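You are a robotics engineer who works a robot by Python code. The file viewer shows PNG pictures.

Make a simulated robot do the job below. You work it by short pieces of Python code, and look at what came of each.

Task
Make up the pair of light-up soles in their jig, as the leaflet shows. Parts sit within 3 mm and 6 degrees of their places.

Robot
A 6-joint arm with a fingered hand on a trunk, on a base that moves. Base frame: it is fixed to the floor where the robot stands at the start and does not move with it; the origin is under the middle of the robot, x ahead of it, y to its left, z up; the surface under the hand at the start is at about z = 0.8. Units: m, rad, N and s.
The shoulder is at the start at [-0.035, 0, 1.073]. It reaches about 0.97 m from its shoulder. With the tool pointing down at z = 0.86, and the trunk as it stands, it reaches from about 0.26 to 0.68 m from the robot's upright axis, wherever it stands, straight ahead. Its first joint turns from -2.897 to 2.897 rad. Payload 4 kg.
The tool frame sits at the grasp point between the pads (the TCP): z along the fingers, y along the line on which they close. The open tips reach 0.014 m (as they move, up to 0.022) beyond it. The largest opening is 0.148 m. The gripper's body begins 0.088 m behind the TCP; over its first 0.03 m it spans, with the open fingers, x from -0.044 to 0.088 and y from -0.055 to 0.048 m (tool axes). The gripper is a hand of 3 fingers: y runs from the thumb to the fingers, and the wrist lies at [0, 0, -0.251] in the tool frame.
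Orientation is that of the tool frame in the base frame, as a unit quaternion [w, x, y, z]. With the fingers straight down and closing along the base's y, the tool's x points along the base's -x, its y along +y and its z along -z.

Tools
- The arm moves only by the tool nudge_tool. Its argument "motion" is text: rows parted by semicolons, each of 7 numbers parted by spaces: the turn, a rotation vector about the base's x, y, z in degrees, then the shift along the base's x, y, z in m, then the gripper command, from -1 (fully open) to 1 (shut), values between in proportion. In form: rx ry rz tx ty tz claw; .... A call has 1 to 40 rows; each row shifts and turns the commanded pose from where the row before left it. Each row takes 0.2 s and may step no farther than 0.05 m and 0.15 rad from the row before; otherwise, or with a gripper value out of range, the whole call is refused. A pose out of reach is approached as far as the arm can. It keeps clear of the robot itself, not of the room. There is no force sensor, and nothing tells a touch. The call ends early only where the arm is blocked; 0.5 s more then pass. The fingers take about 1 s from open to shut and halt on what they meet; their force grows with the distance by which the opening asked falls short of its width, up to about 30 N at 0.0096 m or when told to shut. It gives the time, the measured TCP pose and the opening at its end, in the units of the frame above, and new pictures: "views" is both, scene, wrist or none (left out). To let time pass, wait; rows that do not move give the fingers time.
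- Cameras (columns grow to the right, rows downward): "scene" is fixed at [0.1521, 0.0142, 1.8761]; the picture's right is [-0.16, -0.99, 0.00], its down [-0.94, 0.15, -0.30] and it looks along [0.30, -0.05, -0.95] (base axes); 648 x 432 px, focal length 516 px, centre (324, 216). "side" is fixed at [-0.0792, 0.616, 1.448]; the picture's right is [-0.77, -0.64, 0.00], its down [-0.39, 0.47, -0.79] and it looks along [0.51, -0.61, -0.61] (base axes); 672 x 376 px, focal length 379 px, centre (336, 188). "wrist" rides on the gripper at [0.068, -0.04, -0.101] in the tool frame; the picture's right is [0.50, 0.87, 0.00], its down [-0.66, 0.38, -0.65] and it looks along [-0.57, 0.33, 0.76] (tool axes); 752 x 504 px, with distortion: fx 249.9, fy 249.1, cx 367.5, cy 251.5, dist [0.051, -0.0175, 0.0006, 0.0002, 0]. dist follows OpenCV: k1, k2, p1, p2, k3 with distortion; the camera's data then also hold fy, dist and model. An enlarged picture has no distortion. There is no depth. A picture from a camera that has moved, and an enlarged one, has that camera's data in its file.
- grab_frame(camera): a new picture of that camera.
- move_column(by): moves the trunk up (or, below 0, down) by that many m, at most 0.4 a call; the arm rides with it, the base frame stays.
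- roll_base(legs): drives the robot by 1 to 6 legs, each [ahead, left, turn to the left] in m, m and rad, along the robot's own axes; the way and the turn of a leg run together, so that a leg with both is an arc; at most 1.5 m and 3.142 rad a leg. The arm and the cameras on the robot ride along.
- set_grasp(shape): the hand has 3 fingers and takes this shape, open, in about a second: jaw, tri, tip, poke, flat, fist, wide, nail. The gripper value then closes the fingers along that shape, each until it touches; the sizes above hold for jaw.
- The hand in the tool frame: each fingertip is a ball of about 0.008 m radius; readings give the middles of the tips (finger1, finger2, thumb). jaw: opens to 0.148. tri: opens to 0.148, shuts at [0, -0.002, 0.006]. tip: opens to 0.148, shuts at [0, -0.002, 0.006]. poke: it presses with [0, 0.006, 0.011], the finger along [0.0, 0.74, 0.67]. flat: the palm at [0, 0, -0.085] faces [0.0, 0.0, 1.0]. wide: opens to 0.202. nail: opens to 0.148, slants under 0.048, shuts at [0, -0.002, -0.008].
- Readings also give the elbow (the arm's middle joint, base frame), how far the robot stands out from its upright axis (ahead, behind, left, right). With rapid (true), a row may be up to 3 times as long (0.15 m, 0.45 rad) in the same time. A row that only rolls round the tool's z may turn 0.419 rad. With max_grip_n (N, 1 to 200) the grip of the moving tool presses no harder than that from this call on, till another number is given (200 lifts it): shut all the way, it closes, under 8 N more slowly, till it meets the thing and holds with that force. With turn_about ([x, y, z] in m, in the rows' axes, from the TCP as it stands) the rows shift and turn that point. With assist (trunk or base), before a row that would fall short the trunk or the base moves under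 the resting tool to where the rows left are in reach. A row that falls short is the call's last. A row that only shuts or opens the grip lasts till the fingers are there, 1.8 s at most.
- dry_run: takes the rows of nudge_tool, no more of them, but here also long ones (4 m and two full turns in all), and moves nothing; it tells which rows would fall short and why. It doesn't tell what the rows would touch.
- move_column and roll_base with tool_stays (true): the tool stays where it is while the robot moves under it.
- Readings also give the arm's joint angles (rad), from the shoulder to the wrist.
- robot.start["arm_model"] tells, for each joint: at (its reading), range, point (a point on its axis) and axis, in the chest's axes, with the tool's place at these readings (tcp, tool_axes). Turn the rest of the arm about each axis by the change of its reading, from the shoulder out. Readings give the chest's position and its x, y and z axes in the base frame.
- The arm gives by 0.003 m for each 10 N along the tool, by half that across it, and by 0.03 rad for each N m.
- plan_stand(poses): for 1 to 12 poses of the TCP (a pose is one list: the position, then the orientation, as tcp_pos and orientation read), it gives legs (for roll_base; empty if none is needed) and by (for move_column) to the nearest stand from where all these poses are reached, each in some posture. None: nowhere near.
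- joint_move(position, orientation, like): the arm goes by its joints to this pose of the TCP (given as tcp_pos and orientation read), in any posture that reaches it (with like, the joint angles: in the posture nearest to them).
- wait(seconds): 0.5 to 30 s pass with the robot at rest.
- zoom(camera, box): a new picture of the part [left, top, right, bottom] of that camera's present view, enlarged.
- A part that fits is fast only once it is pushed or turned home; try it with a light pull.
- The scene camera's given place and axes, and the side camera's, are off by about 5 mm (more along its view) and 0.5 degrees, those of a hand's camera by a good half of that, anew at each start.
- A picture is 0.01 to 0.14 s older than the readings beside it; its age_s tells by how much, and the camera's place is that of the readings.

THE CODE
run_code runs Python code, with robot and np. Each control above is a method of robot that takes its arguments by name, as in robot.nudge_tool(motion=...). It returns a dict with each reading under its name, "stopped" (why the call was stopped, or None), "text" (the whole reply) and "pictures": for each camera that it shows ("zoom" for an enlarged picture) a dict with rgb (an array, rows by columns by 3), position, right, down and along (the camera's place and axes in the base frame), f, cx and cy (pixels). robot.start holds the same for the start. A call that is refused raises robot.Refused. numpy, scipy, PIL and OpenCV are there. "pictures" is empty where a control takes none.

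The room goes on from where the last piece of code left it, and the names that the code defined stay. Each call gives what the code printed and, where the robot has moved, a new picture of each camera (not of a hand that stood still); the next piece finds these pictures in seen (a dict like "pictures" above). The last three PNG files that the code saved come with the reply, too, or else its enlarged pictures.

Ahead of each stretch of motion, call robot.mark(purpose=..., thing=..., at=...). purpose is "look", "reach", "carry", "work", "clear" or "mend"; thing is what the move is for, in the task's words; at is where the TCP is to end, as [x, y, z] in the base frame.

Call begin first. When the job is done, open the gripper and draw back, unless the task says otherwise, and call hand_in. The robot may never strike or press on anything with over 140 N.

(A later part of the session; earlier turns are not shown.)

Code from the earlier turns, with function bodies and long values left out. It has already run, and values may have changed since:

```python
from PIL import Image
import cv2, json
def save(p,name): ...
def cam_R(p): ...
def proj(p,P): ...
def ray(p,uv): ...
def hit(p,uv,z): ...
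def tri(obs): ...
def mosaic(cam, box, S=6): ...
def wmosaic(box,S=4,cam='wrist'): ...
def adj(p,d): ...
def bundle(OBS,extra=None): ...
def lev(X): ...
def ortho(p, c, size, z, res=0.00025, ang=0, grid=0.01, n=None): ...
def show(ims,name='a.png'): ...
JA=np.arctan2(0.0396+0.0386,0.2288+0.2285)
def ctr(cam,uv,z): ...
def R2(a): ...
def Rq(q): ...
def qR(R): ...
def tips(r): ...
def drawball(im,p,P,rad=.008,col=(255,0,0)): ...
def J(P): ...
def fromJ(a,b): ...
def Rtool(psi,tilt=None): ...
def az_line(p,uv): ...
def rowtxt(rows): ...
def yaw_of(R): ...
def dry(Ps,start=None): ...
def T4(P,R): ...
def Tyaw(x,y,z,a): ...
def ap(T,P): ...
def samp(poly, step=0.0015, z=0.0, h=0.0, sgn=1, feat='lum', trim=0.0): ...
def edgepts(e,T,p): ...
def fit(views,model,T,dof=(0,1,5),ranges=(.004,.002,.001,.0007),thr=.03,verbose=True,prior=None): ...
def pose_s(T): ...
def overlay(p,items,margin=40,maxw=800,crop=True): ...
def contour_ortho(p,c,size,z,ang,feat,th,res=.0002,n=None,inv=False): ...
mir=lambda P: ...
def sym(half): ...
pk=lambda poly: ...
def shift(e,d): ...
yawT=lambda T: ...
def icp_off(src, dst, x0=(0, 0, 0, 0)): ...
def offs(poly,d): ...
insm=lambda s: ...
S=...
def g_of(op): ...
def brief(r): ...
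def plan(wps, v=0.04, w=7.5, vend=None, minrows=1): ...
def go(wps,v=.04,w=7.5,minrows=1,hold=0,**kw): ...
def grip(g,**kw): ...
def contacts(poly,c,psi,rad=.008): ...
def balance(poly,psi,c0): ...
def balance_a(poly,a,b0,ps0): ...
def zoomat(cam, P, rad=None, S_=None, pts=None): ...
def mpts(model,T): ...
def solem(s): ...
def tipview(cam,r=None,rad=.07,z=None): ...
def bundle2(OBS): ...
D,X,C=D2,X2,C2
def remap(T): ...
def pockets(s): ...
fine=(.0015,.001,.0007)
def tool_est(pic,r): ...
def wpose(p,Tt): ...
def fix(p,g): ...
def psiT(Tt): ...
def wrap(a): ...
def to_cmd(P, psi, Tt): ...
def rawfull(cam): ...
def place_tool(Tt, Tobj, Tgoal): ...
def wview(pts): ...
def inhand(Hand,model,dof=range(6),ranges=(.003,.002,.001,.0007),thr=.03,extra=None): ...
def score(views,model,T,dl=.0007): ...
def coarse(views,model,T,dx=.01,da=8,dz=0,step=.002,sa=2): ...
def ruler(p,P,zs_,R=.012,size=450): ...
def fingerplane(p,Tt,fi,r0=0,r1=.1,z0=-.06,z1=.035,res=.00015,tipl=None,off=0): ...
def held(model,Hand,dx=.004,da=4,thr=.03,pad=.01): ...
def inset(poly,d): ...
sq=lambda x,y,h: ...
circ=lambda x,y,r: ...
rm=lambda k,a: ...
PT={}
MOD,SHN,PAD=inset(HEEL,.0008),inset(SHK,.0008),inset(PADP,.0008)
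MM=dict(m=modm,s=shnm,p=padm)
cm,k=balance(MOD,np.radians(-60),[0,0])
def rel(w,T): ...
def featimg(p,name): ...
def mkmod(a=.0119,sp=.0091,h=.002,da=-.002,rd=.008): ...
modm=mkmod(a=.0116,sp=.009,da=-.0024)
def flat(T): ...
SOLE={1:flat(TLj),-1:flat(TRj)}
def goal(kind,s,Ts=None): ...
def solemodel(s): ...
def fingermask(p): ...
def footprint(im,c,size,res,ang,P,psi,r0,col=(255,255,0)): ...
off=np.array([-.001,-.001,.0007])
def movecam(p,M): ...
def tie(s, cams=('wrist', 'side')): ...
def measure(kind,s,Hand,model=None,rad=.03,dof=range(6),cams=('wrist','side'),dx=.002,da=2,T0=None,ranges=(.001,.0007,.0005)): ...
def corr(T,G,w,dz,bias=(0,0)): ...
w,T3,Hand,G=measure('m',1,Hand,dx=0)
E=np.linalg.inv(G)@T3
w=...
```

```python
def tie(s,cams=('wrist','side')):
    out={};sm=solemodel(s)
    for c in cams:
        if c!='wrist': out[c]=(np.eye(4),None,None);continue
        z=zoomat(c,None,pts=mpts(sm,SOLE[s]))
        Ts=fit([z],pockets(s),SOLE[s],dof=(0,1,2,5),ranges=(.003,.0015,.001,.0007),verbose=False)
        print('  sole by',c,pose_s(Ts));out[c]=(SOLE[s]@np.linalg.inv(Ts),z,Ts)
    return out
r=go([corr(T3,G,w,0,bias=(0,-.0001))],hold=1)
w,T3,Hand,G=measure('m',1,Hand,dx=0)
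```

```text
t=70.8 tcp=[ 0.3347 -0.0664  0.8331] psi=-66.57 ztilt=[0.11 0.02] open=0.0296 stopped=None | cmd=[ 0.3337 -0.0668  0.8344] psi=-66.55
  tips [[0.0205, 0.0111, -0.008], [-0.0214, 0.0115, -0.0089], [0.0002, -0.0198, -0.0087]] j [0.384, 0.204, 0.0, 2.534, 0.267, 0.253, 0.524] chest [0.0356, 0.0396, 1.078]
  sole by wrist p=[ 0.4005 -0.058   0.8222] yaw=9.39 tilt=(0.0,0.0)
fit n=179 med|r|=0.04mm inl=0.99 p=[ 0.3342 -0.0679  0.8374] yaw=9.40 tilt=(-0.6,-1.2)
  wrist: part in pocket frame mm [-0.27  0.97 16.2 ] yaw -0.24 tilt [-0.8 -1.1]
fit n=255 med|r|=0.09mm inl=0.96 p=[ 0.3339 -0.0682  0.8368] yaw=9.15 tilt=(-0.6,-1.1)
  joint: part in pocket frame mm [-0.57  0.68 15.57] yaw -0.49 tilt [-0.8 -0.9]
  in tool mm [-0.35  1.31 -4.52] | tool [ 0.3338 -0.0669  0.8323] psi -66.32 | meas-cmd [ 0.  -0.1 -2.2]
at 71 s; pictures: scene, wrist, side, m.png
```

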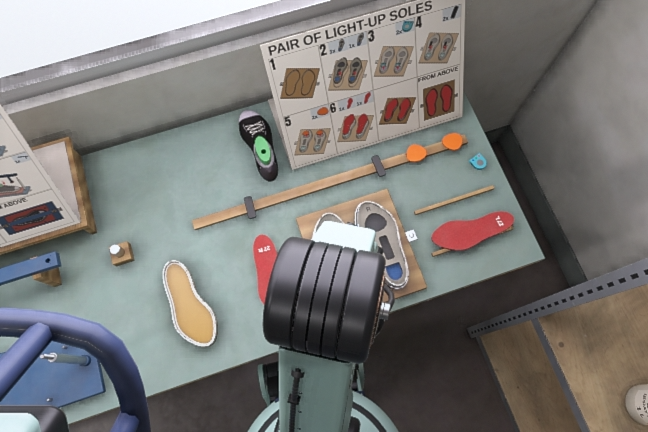

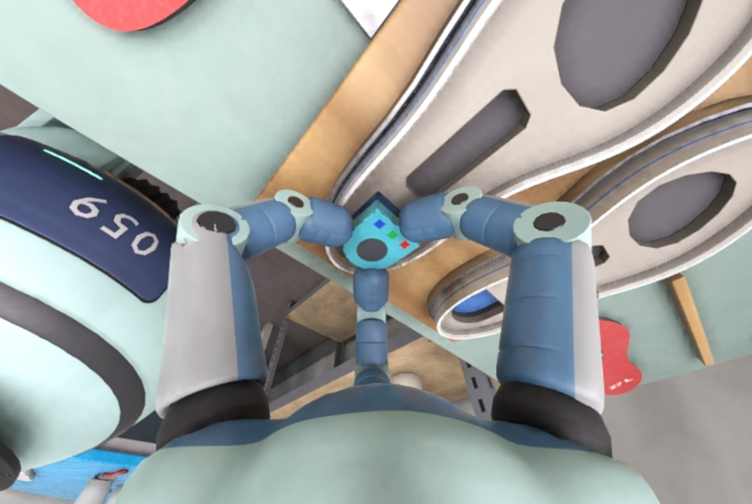

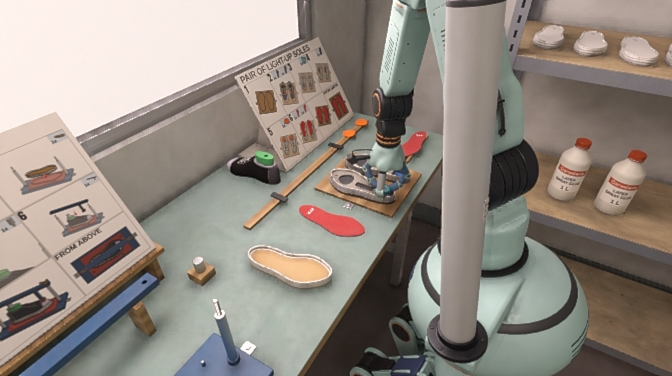

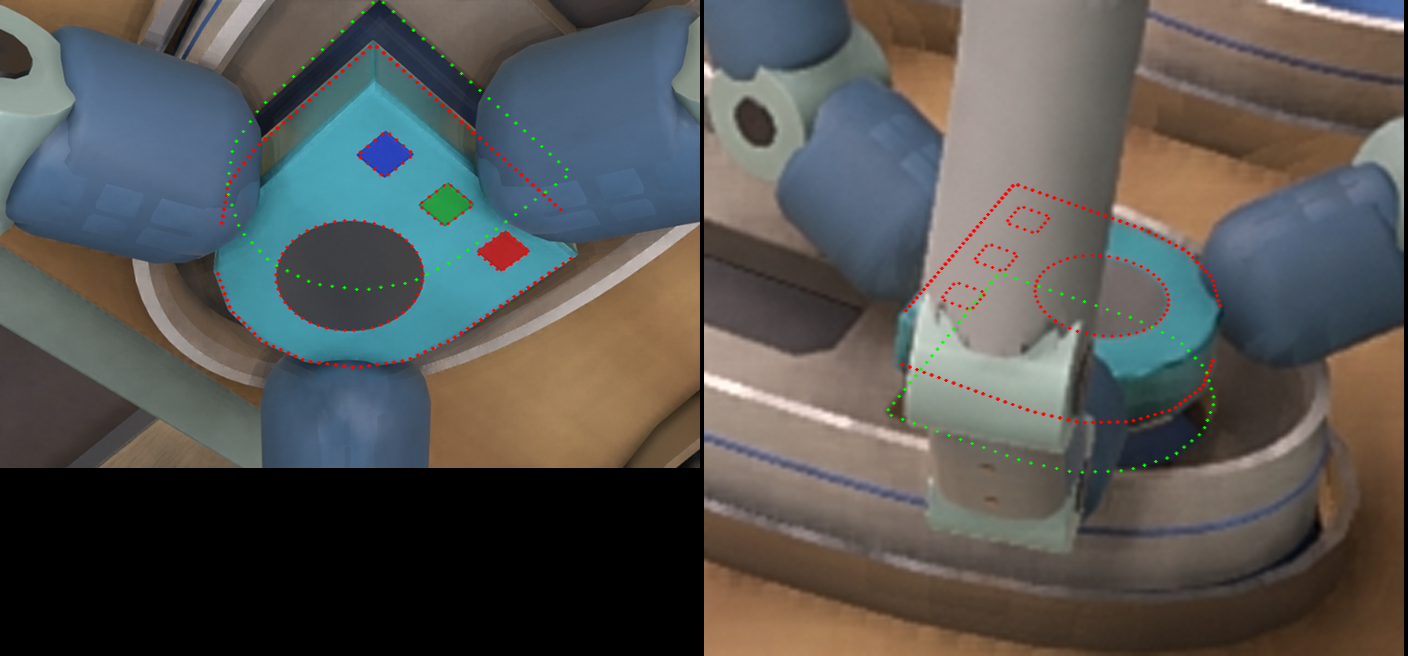

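```python
E=np.linalg.inv(G)@T3
r=go([dict(d=-0.6*np.r_[G[:2,:2]@E[:2,3],0])],hold=1)
w,T3,Hand,G=measure('m',1,Hand,dx=0)
E=np.linalg.inv(G)@T3
def look(G,name='n.png',rad=.035):
    w=zoomat('wrist',G[:3,3],rad);zs=zoomat('side',G[:3,3],.03)
    show([w['rgb'],cv2.resize(zs['rgb'][60:320,170:500],None,fx=2,fy=2,interpolation=cv2.INTER_CUBIC)],name)
if np.linalg.norm(E[:2,3])<.00065:
    robot.mark(purpose='clear',thing='light module',at=list(S['p']+[0,0,.03]))
    r=grip(g_of(.038));look(G)
```

```text
t=71.5 tcp=[ 0.336  -0.0656  0.8325] psi=-66.57 ztilt=[0.11 0.02] open=0.0293 stopped=None | cmd=[ 0.3342 -0.0671  0.8344] psi=-66.55
  tips [[0.0205, 0.0111, -0.008], [-0.0214, 0.0115, -0.0089], [-0.0003, -0.0208, -0.0078]] j [0.384, 0.204, 0.0, 2.531, 0.264, 0.255, 0.527] chest [0.0356, 0.0396, 1.078]
  sole by wrist p=[ 0.4005 -0.0571  0.8218] yaw=9.44 tilt=(0.0,0.0)
fit n=179 med|r|=0.04mm inl=0.99 p=[ 0.3351 -0.0677  0.8371] yaw=9.44 tilt=(-1.0,0.1)
  wrist: part in pocket frame mm [ 0.65  0.97 15.94] yaw -0.20 tilt [-1.   0.3]
fit n=255 med|r|=0.08mm inl=0.95 p=[ 0.3348 -0.0681  0.8365] yaw=9.26 tilt=(-0.9,0.6)
  joint: part in pocket frame mm [ 0.33  0.65 15.28] yaw -0.38 tilt [-0.8  0.7]
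  in tool mm [-0.24  0.98 -4.29] | tool [ 0.3347 -0.0671  0.8322] psi -66.35 | meas-cmd [ 0.5  0.1 -2.2]
at 72 s; pictures: scene, wrist, side, m.png
```

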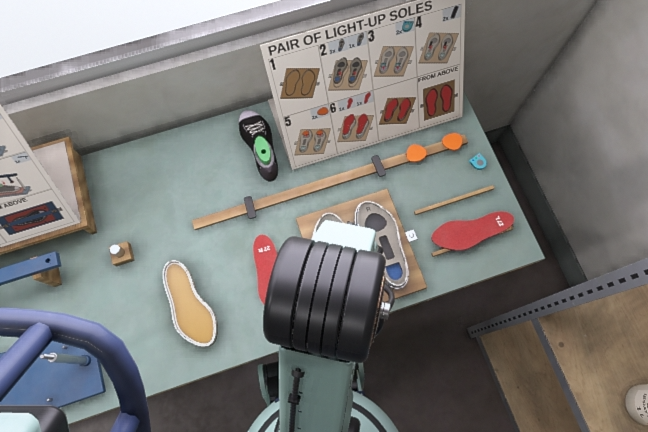

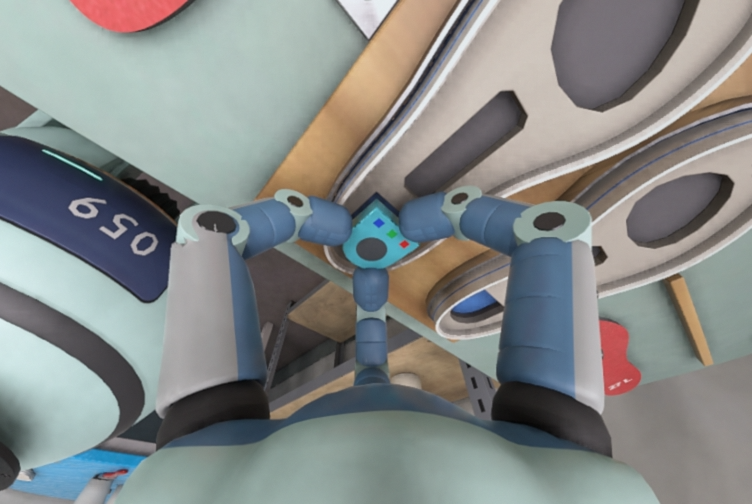

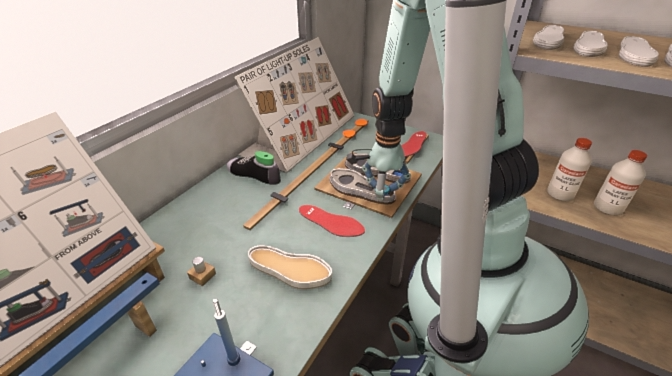

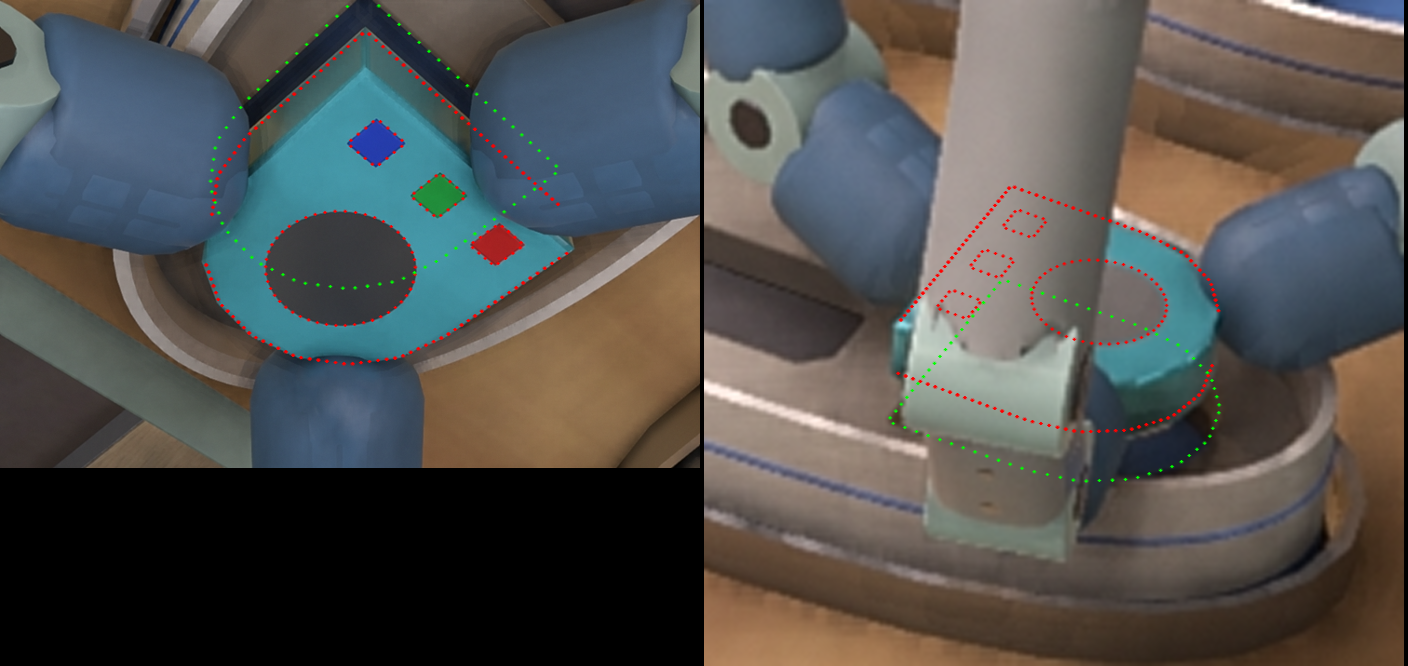

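```python
r=go([dict(d=np.r_[G[:2,:2]@[-.0001,-.0006],0])],hold=1)
w,T3,Hand,G=measure('m',1,Hand,dx=0)
E=np.linalg.inv(G)@T3
if np.linalg.norm(E[:2,3])<.0009:
    robot.mark(purpose='clear',thing='light module',at=list(S['p']+[0,0,.03]))
    r=grip(g_of(.038));look(G)
```

```text
t=72.0 tcp=[ 0.3359 -0.0656  0.8325] psi=-66.57 ztilt=[0.11 0.02] open=0.0294 stopped=None | cmd=[ 0.3342 -0.0677  0.8344] psi=-66.55
  tips [[0.0205, 0.0111, -0.008], [-0.0214, 0.0115, -0.0089], [-0.0003, -0.0208, -0.0078]] j [0.384, 0.204, 0.0, 2.531, 0.265, 0.255, 0.527] chest [0.0356, 0.0396, 1.078]
  sole by wrist p=[ 0.4005 -0.0572  0.8217] yaw=9.44 tilt=(0.0,0.0)
fit n=178 med|r|=0.04mm inl=0.99 p=[ 0.335  -0.0677  0.8373] yaw=9.07 tilt=(-1.1,-0.1)
  wrist: part in pocket frame mm [ 0.55  0.96 16.08] yaw -0.57 tilt [-1.1  0.1]
fit n=257 med|r|=0.08mm inl=0.93 p=[ 0.3348 -0.0681  0.8366] yaw=8.87 tilt=(-1.2,0.2)
  joint: part in pocket frame mm [ 0.25  0.66 15.44] yaw -0.77 tilt [-1.1  0.3]
  in tool mm [-0.25  1.   -4.37] | tool [ 0.3346 -0.0671  0.8323] psi -66.35 | meas-cmd [ 0.4  0.7 -2.1]
t=73.0 tcp=[ 0.3359 -0.0656  0.8326] psi=-66.57 ztilt=[0.11 0.02] open=0.0368 stopped=None | cmd=[ 0.3342 -0.0677  0.8344] psi=-66.55
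  tips [[0.024, 0.0127, -0.0072], [-0.0229, 0.013, -0.0097], [-0.0003, -0.0262, -0.0085]] j [0.384, 0.204, 0.0, 2.531, 0.264, 0.255, 0.527] chest [0.0356, 0.0396, 1.078]
at 73 s; pictures: scene, wrist, side, m.png, n.png
```

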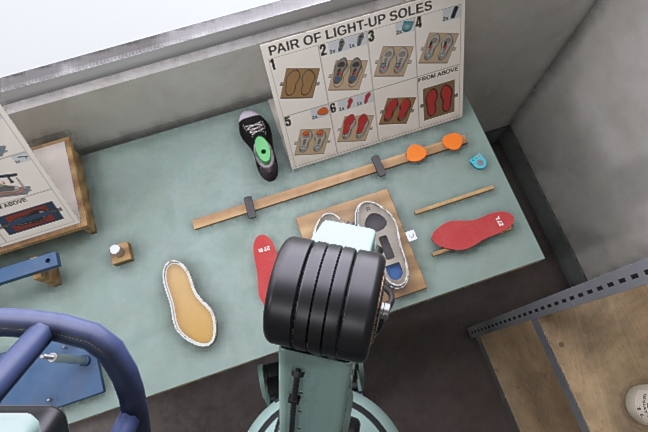

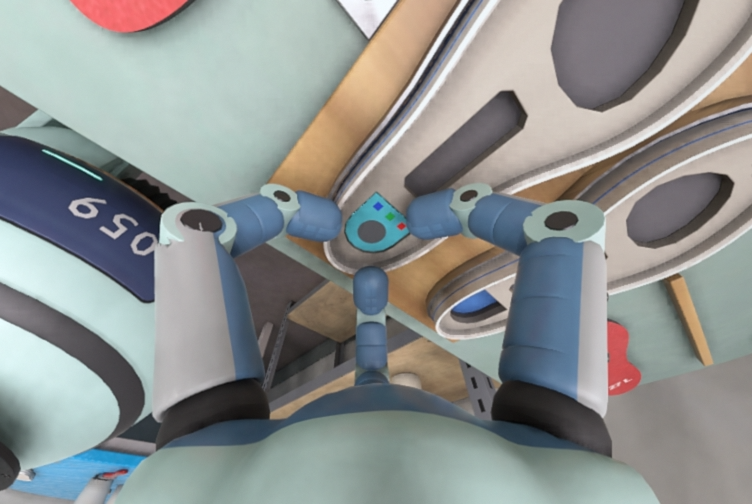

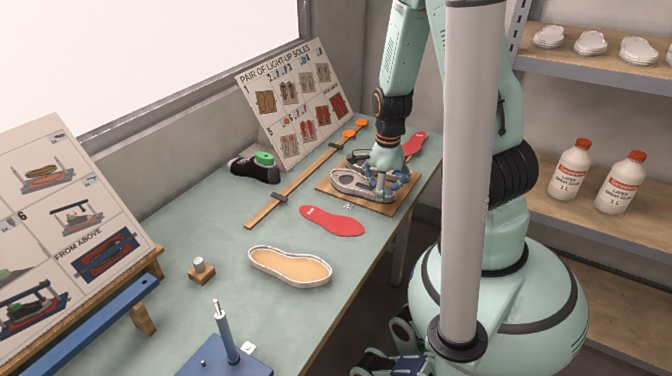

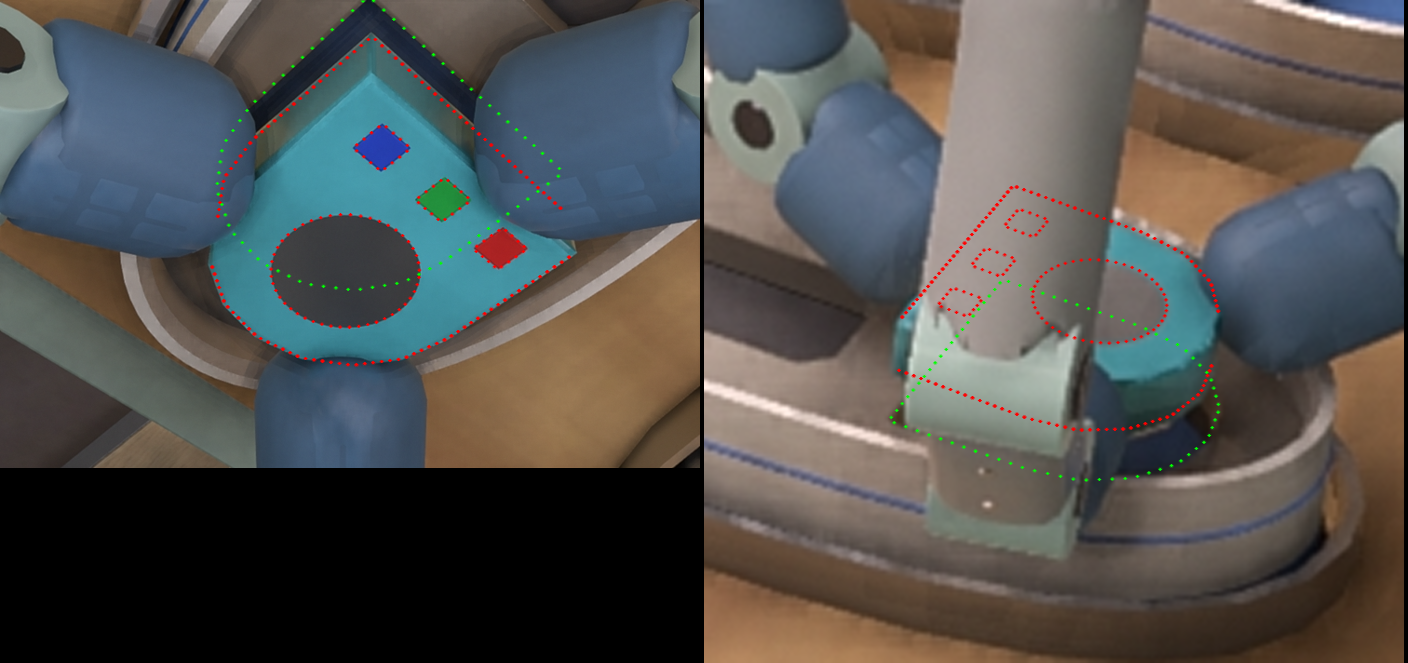

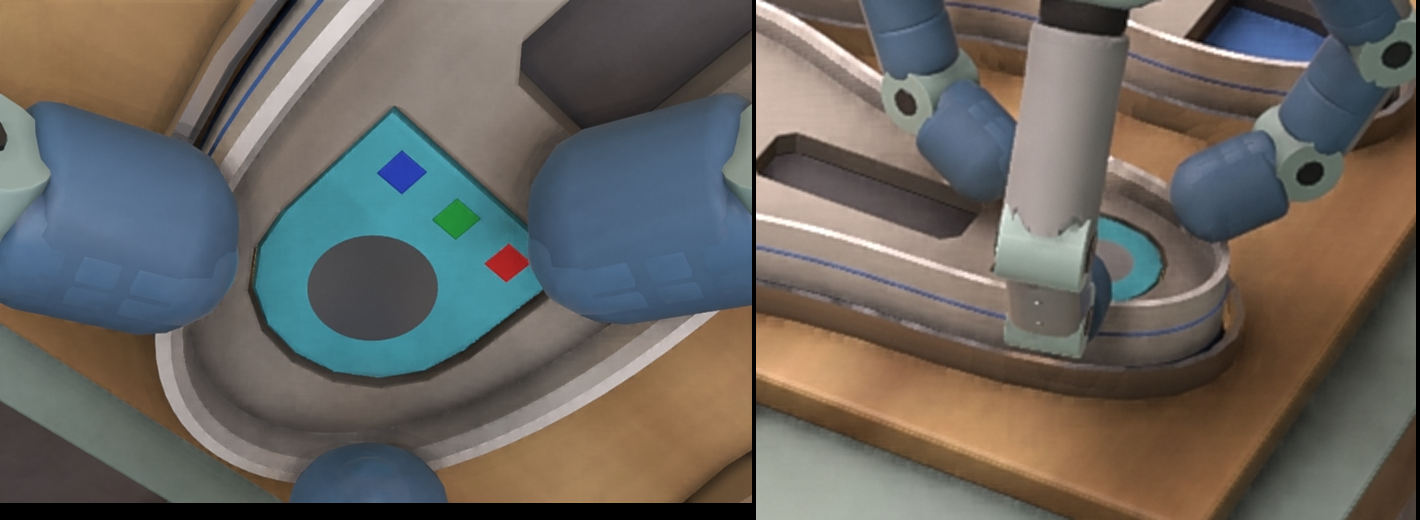

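```python
modt=[samp(MOD,z=-.0004,feat='cyan',step=.001)]+modm[1:]
w,Tseat,_,G=measure('m',1,Hand,model=modt[1:],T0=G,cams=('wrist',));wseat=w
Tm=PT['m2'];P=ap(Tm,[*cm,0]);psi=np.degrees(yawT(Tm))-60
im=ortho(C['SC'],Tm[:2,3],(.16,.16),.802,ang=JA,res=.00025);footprint(im,Tm[:2,3],None,.00025,JA,P,psi,.031);Image.fromarray(im).save('a.png')
robot.mark(purpose='reach',thing='light module',at=[P[0],P[1],.801])
r=go([dict(d=[0,0,.018],v=.018),dict(p=[.42,-.2,.875],psi=-52,g=g_of(.047)),dict(p=[P[0]-.012,P[1]+.012,.85],psi=psi),dict(p=[P[0],P[1],.826]+off,v=.015)],v=.04,hold=1)
w=zoomat('wrist',Tm[:3,3],.05);T1=fit([w],modm,Tm,dof=(0,1,2,5),thr=.05);rel(w,T1)
Image.fromarray(overlay(w,[(modm,T1,(255,0,0))],crop=False)).save('b.png')
```

```text
sole by wrist p=[ 0.4004 -0.057   0.8219] yaw=9.37 tilt=(0.0,0.0)
fit n=96 med|r|=0.02mm inl=1.00 p=[ 0.3349 -0.0687  0.8209] yaw=10.08 tilt=(-0.0,-0.1)
  wrist: part in pocket frame mm [ 0.35  0.07 -0.25] yaw 0.44 tilt [-0.  -0.1]
  in tool mm [-0.38  1.36 11.18] | tool [ 0.3347 -0.0673  0.8321] psi -66.27 | meas-cmd [ 0.6  0.5 -2.3]
t=76.6 tcp=[ 0.574  -0.4163  0.824 ] psi=-32.87 ztilt=[0. 0.] open=0.0470 stopped=None | cmd=[ 0.5728 -0.4171  0.8267] psi=-32.91
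  tips [[0.0268, 0.0166, -0.0089], [-0.0274, 0.016, -0.0076], [-0.0001, -0.0318, -0.0077]] j [0.738, 1.016, 0.0, 0.887, 0.127, 1.115, -0.213] chest [0.0356, 0.0397, 1.078]
fit n=211 med|r|=0.07mm inl=1.00 p=[ 0.5737 -0.4121  0.8067] yaw=27.50 tilt=(0.0,0.0)
  in tool mm [ 3.46 -2.17 17.44] | tool [ 0.5736 -0.4162  0.8241] psi -32.89 | meas-cmd [ 0.8  0.9 -2.6]
at 77 s; pictures: scene, wrist, side, m.png, a.png, b.png
```

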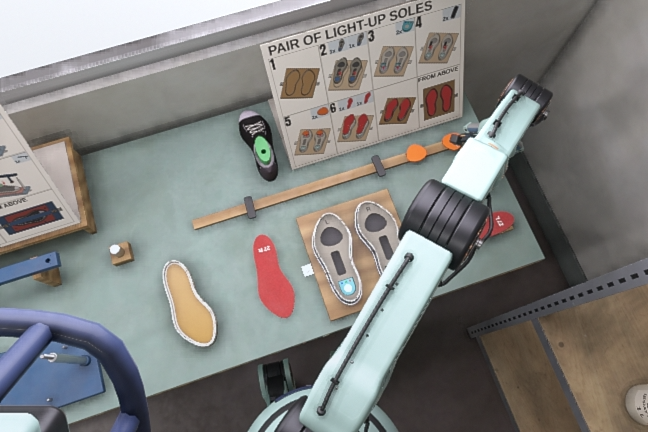

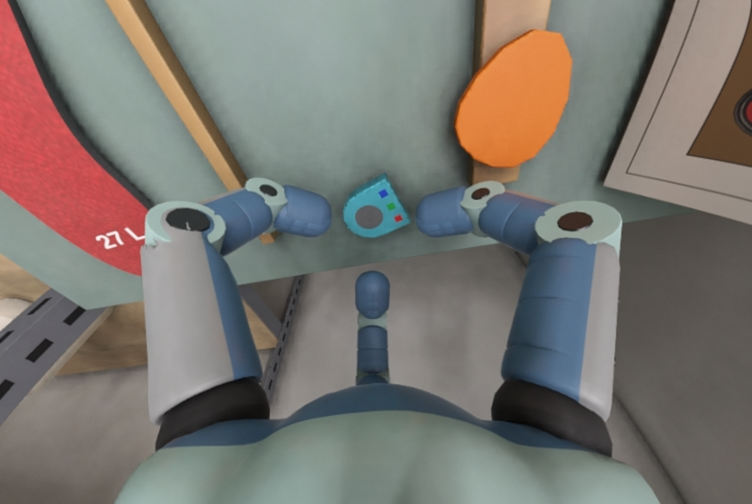

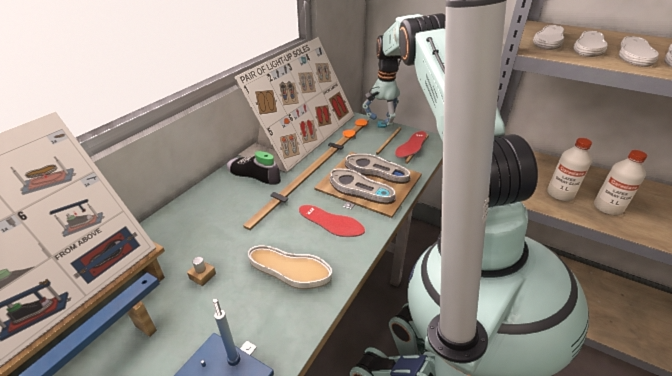

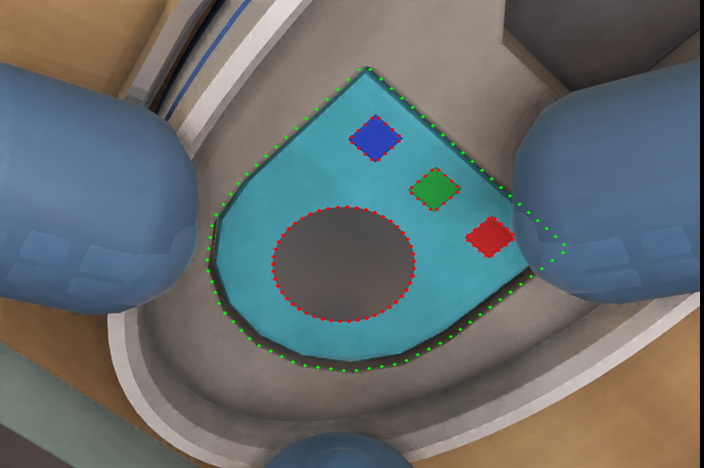

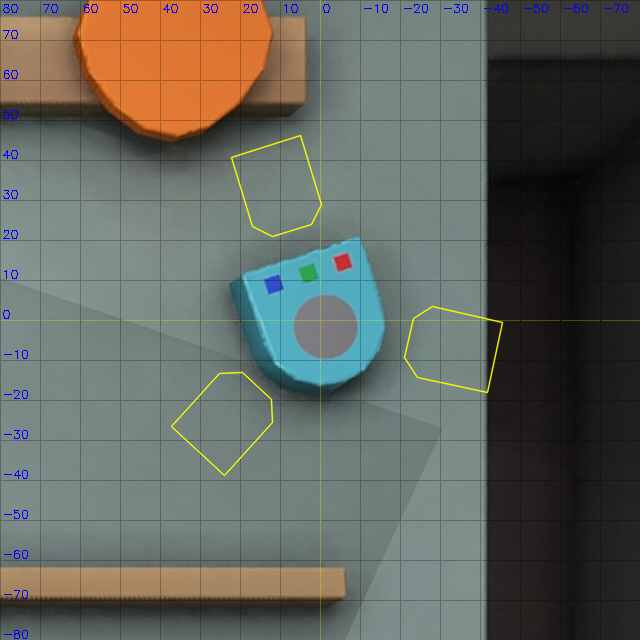

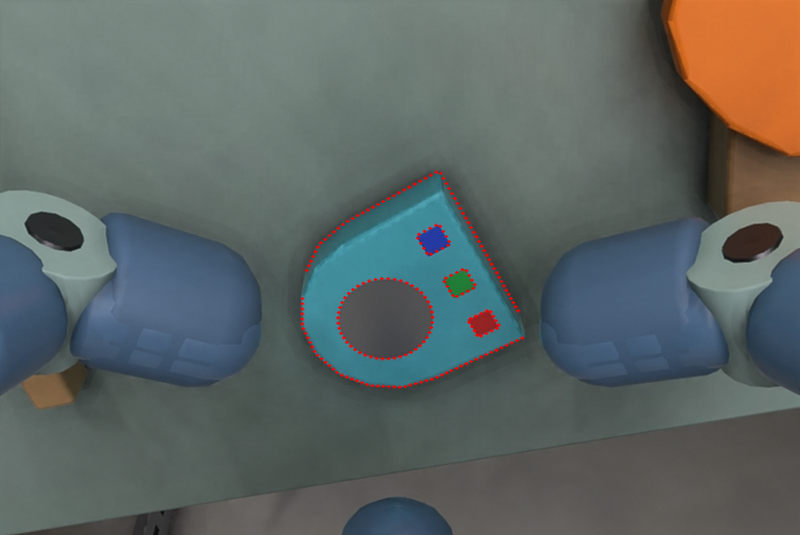

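```python
P=ap(T1,[*cm,0]);P[2]=T1[2,3]-.0056;q=to_cmd(P,np.degrees(yawT(T1))-72,w['Tt']);q['g']=g_of(.042)
r=go([dict(p=q['p']+[0,0,.0135],psi=q['psi'],g=q['g'],v=.006),dict(q,v=.004)],w=5,hold=1)
w=zoomat('wrist',T1[:3,3],.04);T2=fit([w],modm,T1,dof=(0,1,2,5),thr=.05);Hand=rel(w,T2)
assert np.abs(Hand[:2,3]).max()<.003 and Hand[2,3]<-.004
r=grip(1,max_grip_n=5)
w,T3,Hand=held(modm,Hand,dx=.003,da=6,thr=.05,pad=.02);rel(w,T3);i1=overlay(w,[(modm,T3,(255,0,0))],crop=False)
robot.mark(purpose='carry',thing='light module',at=[.35,-.171,.833])
r=go([dict(d=[-.002,.001,.032])],v=.008)
w,T3,Hand=held(modm,Hand,dx=.002,da=4,thr=.05,pad=.02);rel(w,T3)
show([i1,overlay(w,[(modm,T3,(255,0,0))],crop=False)],'c.png')
zc=zoomat('scene',SOLE[1][:3,3],.11);zs=zoomat('side',SOLE[1][:3,3]+[0,-.05,0],.14);zc2=zoomat('scene',G[:3,3],.03);zs2=zoomat('side',G[:3,3],.03)
Tf=fit([zc,zs],pockets(1)[1:],SOLE[1],dof=(0,1,2,5),ranges=fine);Tq=fit([zc2,zs2],modm[1:],Tseat,dof=(0,1,2,5),ranges=fine,thr=.05);print((np.linalg.inv(goal('m',1,Tf))@Tq)[:3,3]*1000)
```

```text
t=78.6 tcp=[ 0.5749 -0.4109  0.8014] psi=-44.35 ztilt=[ 0.04 -0.11] open=0.0418 stopped=None | cmd=[ 0.5733 -0.4128  0.8037] psi=-44.52
  tips [[0.0258, 0.0134, -0.0086], [-0.0251, 0.0152, -0.008], [-0.0001, -0.0291, -0.0085]] j [0.73, 1.038, 0.0, 0.908, 0.129, 1.07, -0.012] chest [0.0356, 0.0397, 1.078]
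fit n=211 med|r|=0.07mm inl=0.97 p=[ 0.5742 -0.4126  0.8064] yaw=27.51 tilt=(0.0,0.0)
  in tool mm [-0.42  0.4  -5.04] | tool [ 0.5742 -0.4121  0.8013] psi -44.32 | meas-cmd [ 0.9  0.7 -2.3]
t=79.9 tcp=[ 0.5749 -0.4108  0.8012] psi=-44.35 ztilt=[-0.11 -0.04] open=0.0300 stopped=None | cmd=[ 0.5733 -0.4128  0.8037] psi=-44.52
  tips [[0.0187, 0.0108, -0.0096], [-0.0185, 0.0099, -0.0086], [0.0007, -0.0217, -0.009]] j [0.73, 1.038, 0.0, 0.908, 0.129, 1.07, -0.01] chest [0.0356, 0.0396, 1.078]
fit n=184 med|r|=0.05mm inl=0.97 p=[ 0.5733 -0.4108  0.807 ] yaw=25.16 tilt=(0.7,-1.5)
  moved in hand mm [0.1 1.9 0.9] deg [ 1.6 -0.1 -2.4]
  in tool mm [ 0.25 -1.37 -5.89] | tool [ 0.5741 -0.412   0.8011] psi -44.32 | meas-cmd [ 0.9  0.8 -2.5]
t=81.7 tcp=[ 0.571  -0.4112  0.832 ] psi=-44.35 ztilt=[-0.11 -0.04] open=0.0300 stopped=None | cmd=[ 0.5713 -0.4118  0.8357] psi=-44.52
  tips [[0.0187, 0.0108, -0.0096], [-0.0185, 0.0099, -0.0086], [0.0008, -0.0233, -0.0089]] j [0.737, 0.986, 0.0, 0.922, 0.127, 1.11, -0.012] chest [0.0357, 0.0396, 1.078]
fit n=181 med|r|=0.04mm inl=0.99 p=[ 0.5711 -0.4107  0.8384] yaw=25.15 tilt=(0.1,-1.1)
  moved in hand mm [-0.1 -0.1 -0.2] deg [-0.6 -0.4  0.1]
  in tool mm [ 0.14 -1.35 -5.65] | tool [ 0.572  -0.4117  0.8327] psi -44.37 | meas-cmd [ 0.7  0.1 -3. ]
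fit n=372 med|r|=0.09mm inl=1.00 p=[ 0.3993 -0.0577  0.8212] yaw=9.44 tilt=(0.0,0.0)
fit n=192 med|r|=0.13mm inl=1.00 p=[ 0.3349 -0.0684  0.8207] yaw=10.03 tilt=(-0.0,-0.1)
[ 0.3197  0.0026 -0.474 ]
at 82 s; pictures: scene, wrist, side, c.png
```

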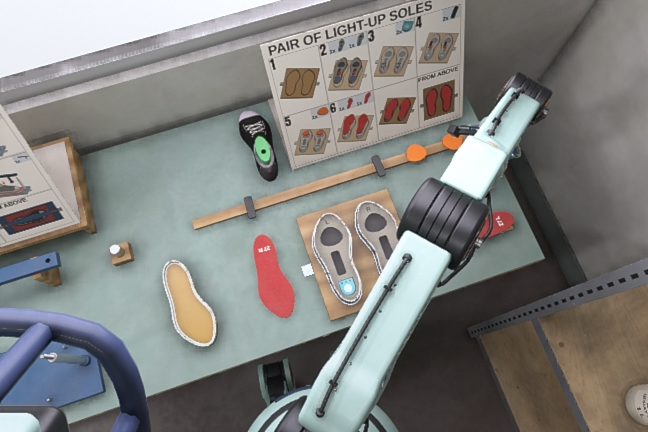

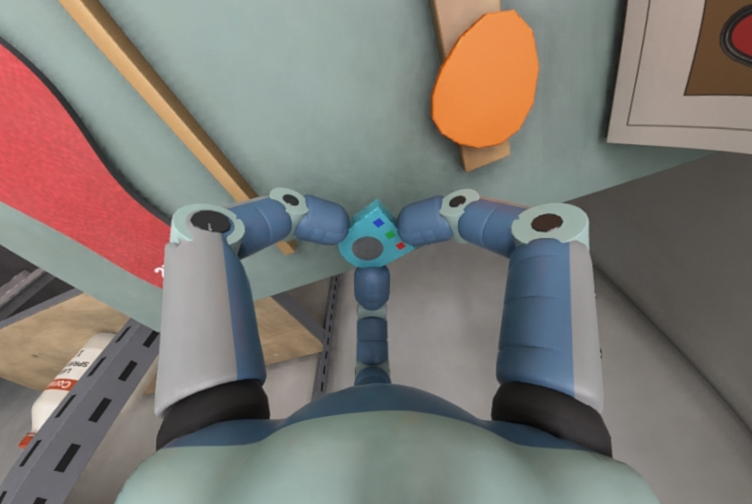

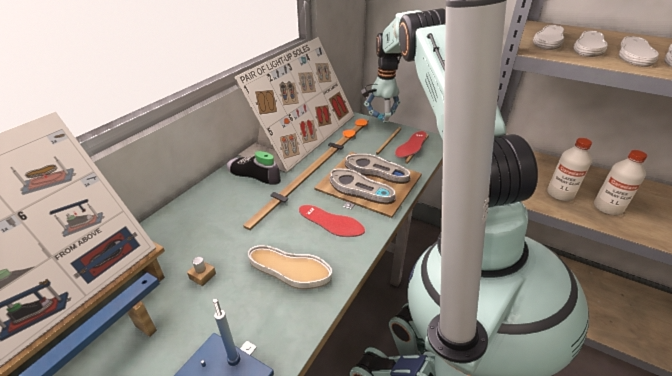

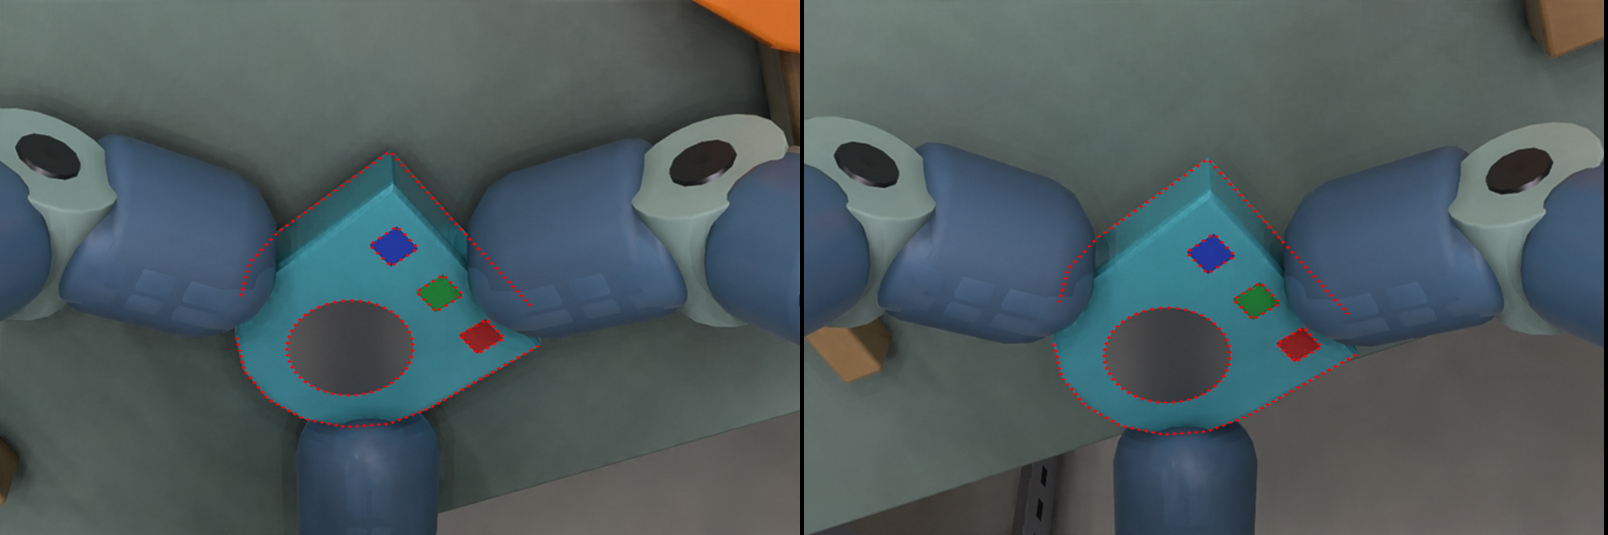

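```python
G=goal('m',-1);Tt=w['Tt'];P,psi=place_tool(Tt,T3,G);P[2]=.842;q=to_cmd(P,psi,Tt);q['p'][2]-=.001;print(P,psi)
robot.mark(purpose='carry',thing='light module',at=[P[0],P[1],.833])
r=go([dict(p=[.47,-.28,.858]),dict(p=q['p']+[.012,-.012,.008],psi=q['psi']),dict(q,v=.012)],v=.025,hold=1)
assert r['opening']>.02
w,T3,Hand,G=measure('m',-1,Hand,cams=('wrist',))
E=np.linalg.inv(G)@T3
r=go([corr(T3,G,w,.0162-E[2,3])],v=.003,hold=1)
w,T3,Hand,G=measure('m',-1,Hand,cams=('wrist',),dx=0)
```

```text
[ 0.3511 -0.1722  0.842 ] -60.48068775339366
t=85.4 tcp=[ 0.3517 -0.1712  0.8414] psi=-60.45 ztilt=[-0.11 -0.03] open=0.0300 stopped=None | cmd=[ 0.3504 -0.1723  0.844 ] psi=-60.63
  tips [[0.0187, 0.0108, -0.0096], [-0.0185, 0.0099, -0.0086], [0.0008, -0.0233, -0.0089]] j [0.648, 0.291, 0.0, 2.327, 0.265, 0.401, 0.171] chest [0.0357, 0.0396, 1.078]
  sole by wrist p=[ 0.4162 -0.1602  0.8218] yaw=9.23 tilt=(0.0,0.0)
fit n=177 med|r|=0.04mm inl=1.00 p=[ 0.3499 -0.1715  0.8464] yaw=8.59 tilt=(-0.1,-0.4)
  wrist: part in pocket frame mm [-0.73 -0.36 25.35] yaw -0.44 tilt [-0.1 -0.4]
  in tool mm [-0.36 -1.1  -4.91] | tool [ 0.3508 -0.1723  0.8415] psi -60.66 | meas-cmd [ 0.4  0.1 -2.5]
t=87.0 tcp=[ 0.3526 -0.1706  0.8339] psi=-60.09 ztilt=[-0.03  0.11] open=0.0293 stopped=None | cmd=[ 0.3511 -0.1719  0.8348] psi=-60.19
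  tips [[0.0195, 0.0102, -0.0075], [-0.0185, 0.0099, -0.0086], [-0.0006, -0.0235, -0.0084]] j [0.642, 0.318, 0.0, 2.325, 0.278, 0.379, 0.154] chest [0.0357, 0.0396, 1.078]
  sole by wrist p=[ 0.4173 -0.1598  0.8223] yaw=9.20 tilt=(0.0,0.0)
fit n=178 med|r|=0.04mm inl=0.99 p=[ 0.3506 -0.1702  0.8364] yaw=10.35 tilt=(1.1,-0.2)
  wrist: part in pocket frame mm [ 0.19  0.79 15.35] yaw 1.32 tilt [ 1.1 -0.4]
  in tool mm [ 0.11 -1.37 -4.51] | tool [ 0.3512 -0.1714  0.8319] psi -60.22 | meas-cmd [ 0.2  0.4 -3. ]
at 87 s; pictures: scene, wrist, side, m.png
```

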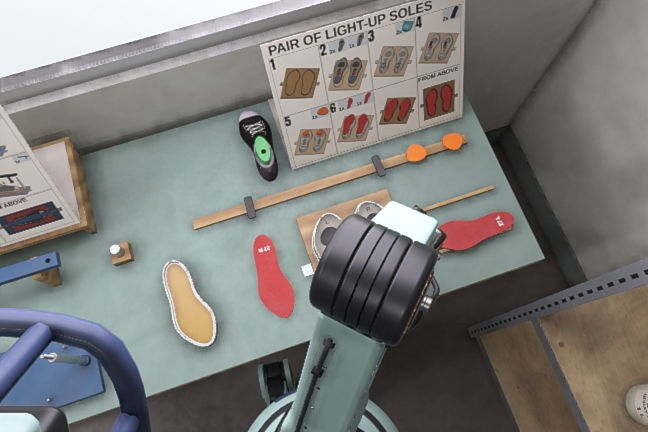

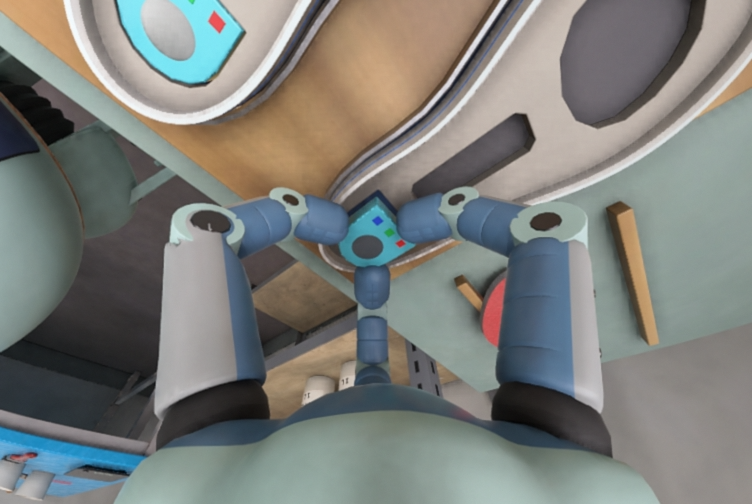

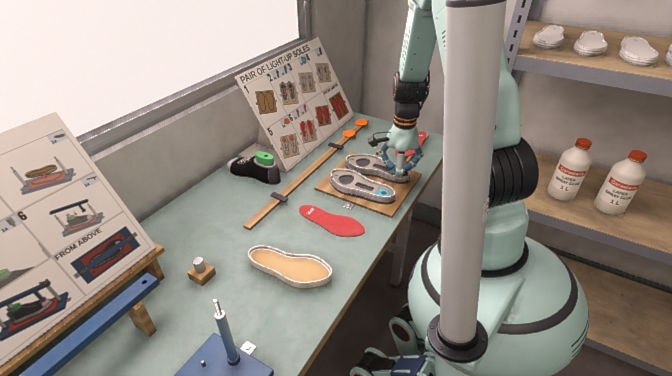

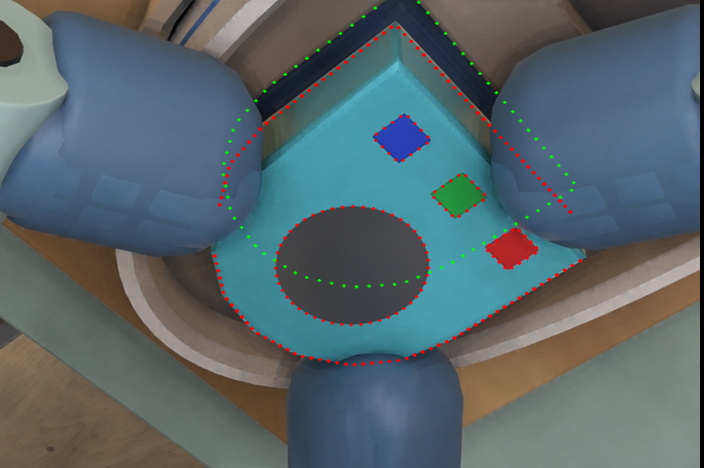

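```python
r=go([corr(T3,G,w,0,bias=(0,-.0001))],hold=1)
w,T3,Hand,G=measure('m',-1,Hand,cams=('wrist',),dx=0)
E=np.linalg.inv(G)@T3
if np.linalg.norm(E[:2,3])<.001:
    robot.mark(purpose='clear',thing='light module',at=list(S['p']+[0,0,.03]))
    r=grip(g_of(.038));look(G)
    w,Tseat,_,G=measure('m',-1,Hand,model=modt[1:],T0=G,cams=('wrist',))
```

```text
t=87.5 tcp=[ 0.3528 -0.1716  0.8326] psi=-61.51 ztilt=[-0.03  0.11] open=0.0293 stopped=None | cmd=[ 0.351  -0.1728  0.8348] psi=-61.51
  tips [[0.0195, 0.0102, -0.0075], [-0.0185, 0.0099, -0.0086], [-0.0006, -0.0235, -0.0084]] j [0.644, 0.318, 0.0, 2.323, 0.279, 0.379, 0.176] chest [0.0357, 0.0396, 1.078]
  sole by wrist p=[ 0.4169 -0.1605  0.8217] yaw=9.03 tilt=(0.0,0.0)
fit n=178 med|r|=0.04mm inl=0.99 p=[ 0.3507 -0.171   0.8363] yaw=9.20 tilt=(1.1,-0.3)
  wrist: part in pocket frame mm [ 0.09 -0.03 15.27] yaw 0.17 tilt [ 1.1 -0.5]
  in tool mm [ 0.12 -1.4  -4.48] | tool [ 0.3512 -0.1723  0.8318] psi -61.44 | meas-cmd [ 0.2  0.5 -3. ]
t=88.5 tcp=[ 0.3528 -0.1716  0.8328] psi=-61.51 ztilt=[-0.03  0.11] open=0.0365 stopped=None | cmd=[ 0.351  -0.1728  0.8348] psi=-61.51
  tips [[0.023, 0.0114, -0.0084], [-0.0219, 0.0121, -0.0075], [-0.0001, -0.0266, -0.0078]] j [0.644, 0.318, 0.0, 2.323, 0.278, 0.38, 0.176] chest [0.0356, 0.0397, 1.078]
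  sole by wrist p=[ 0.4169 -0.1603  0.8218] yaw=9.15 tilt=(0.0,0.0)
fit n=96 med|r|=0.02mm inl=1.00 p=[ 0.351  -0.1708  0.821 ] yaw=8.93 tilt=(0.2,-0.3)
  wrist: part in pocket frame mm [ 0.43  0.17 -0.05] yaw -0.10 tilt [ 0.2 -0.4]
  in tool mm [ 0.44 -1.51 10.88] | tool [ 0.3513 -0.1723  0.8318] psi -61.56 | meas-cmd [ 0.3  0.5 -3. ]
at 89 s; pictures: scene, wrist, side, n.png, m.png
```

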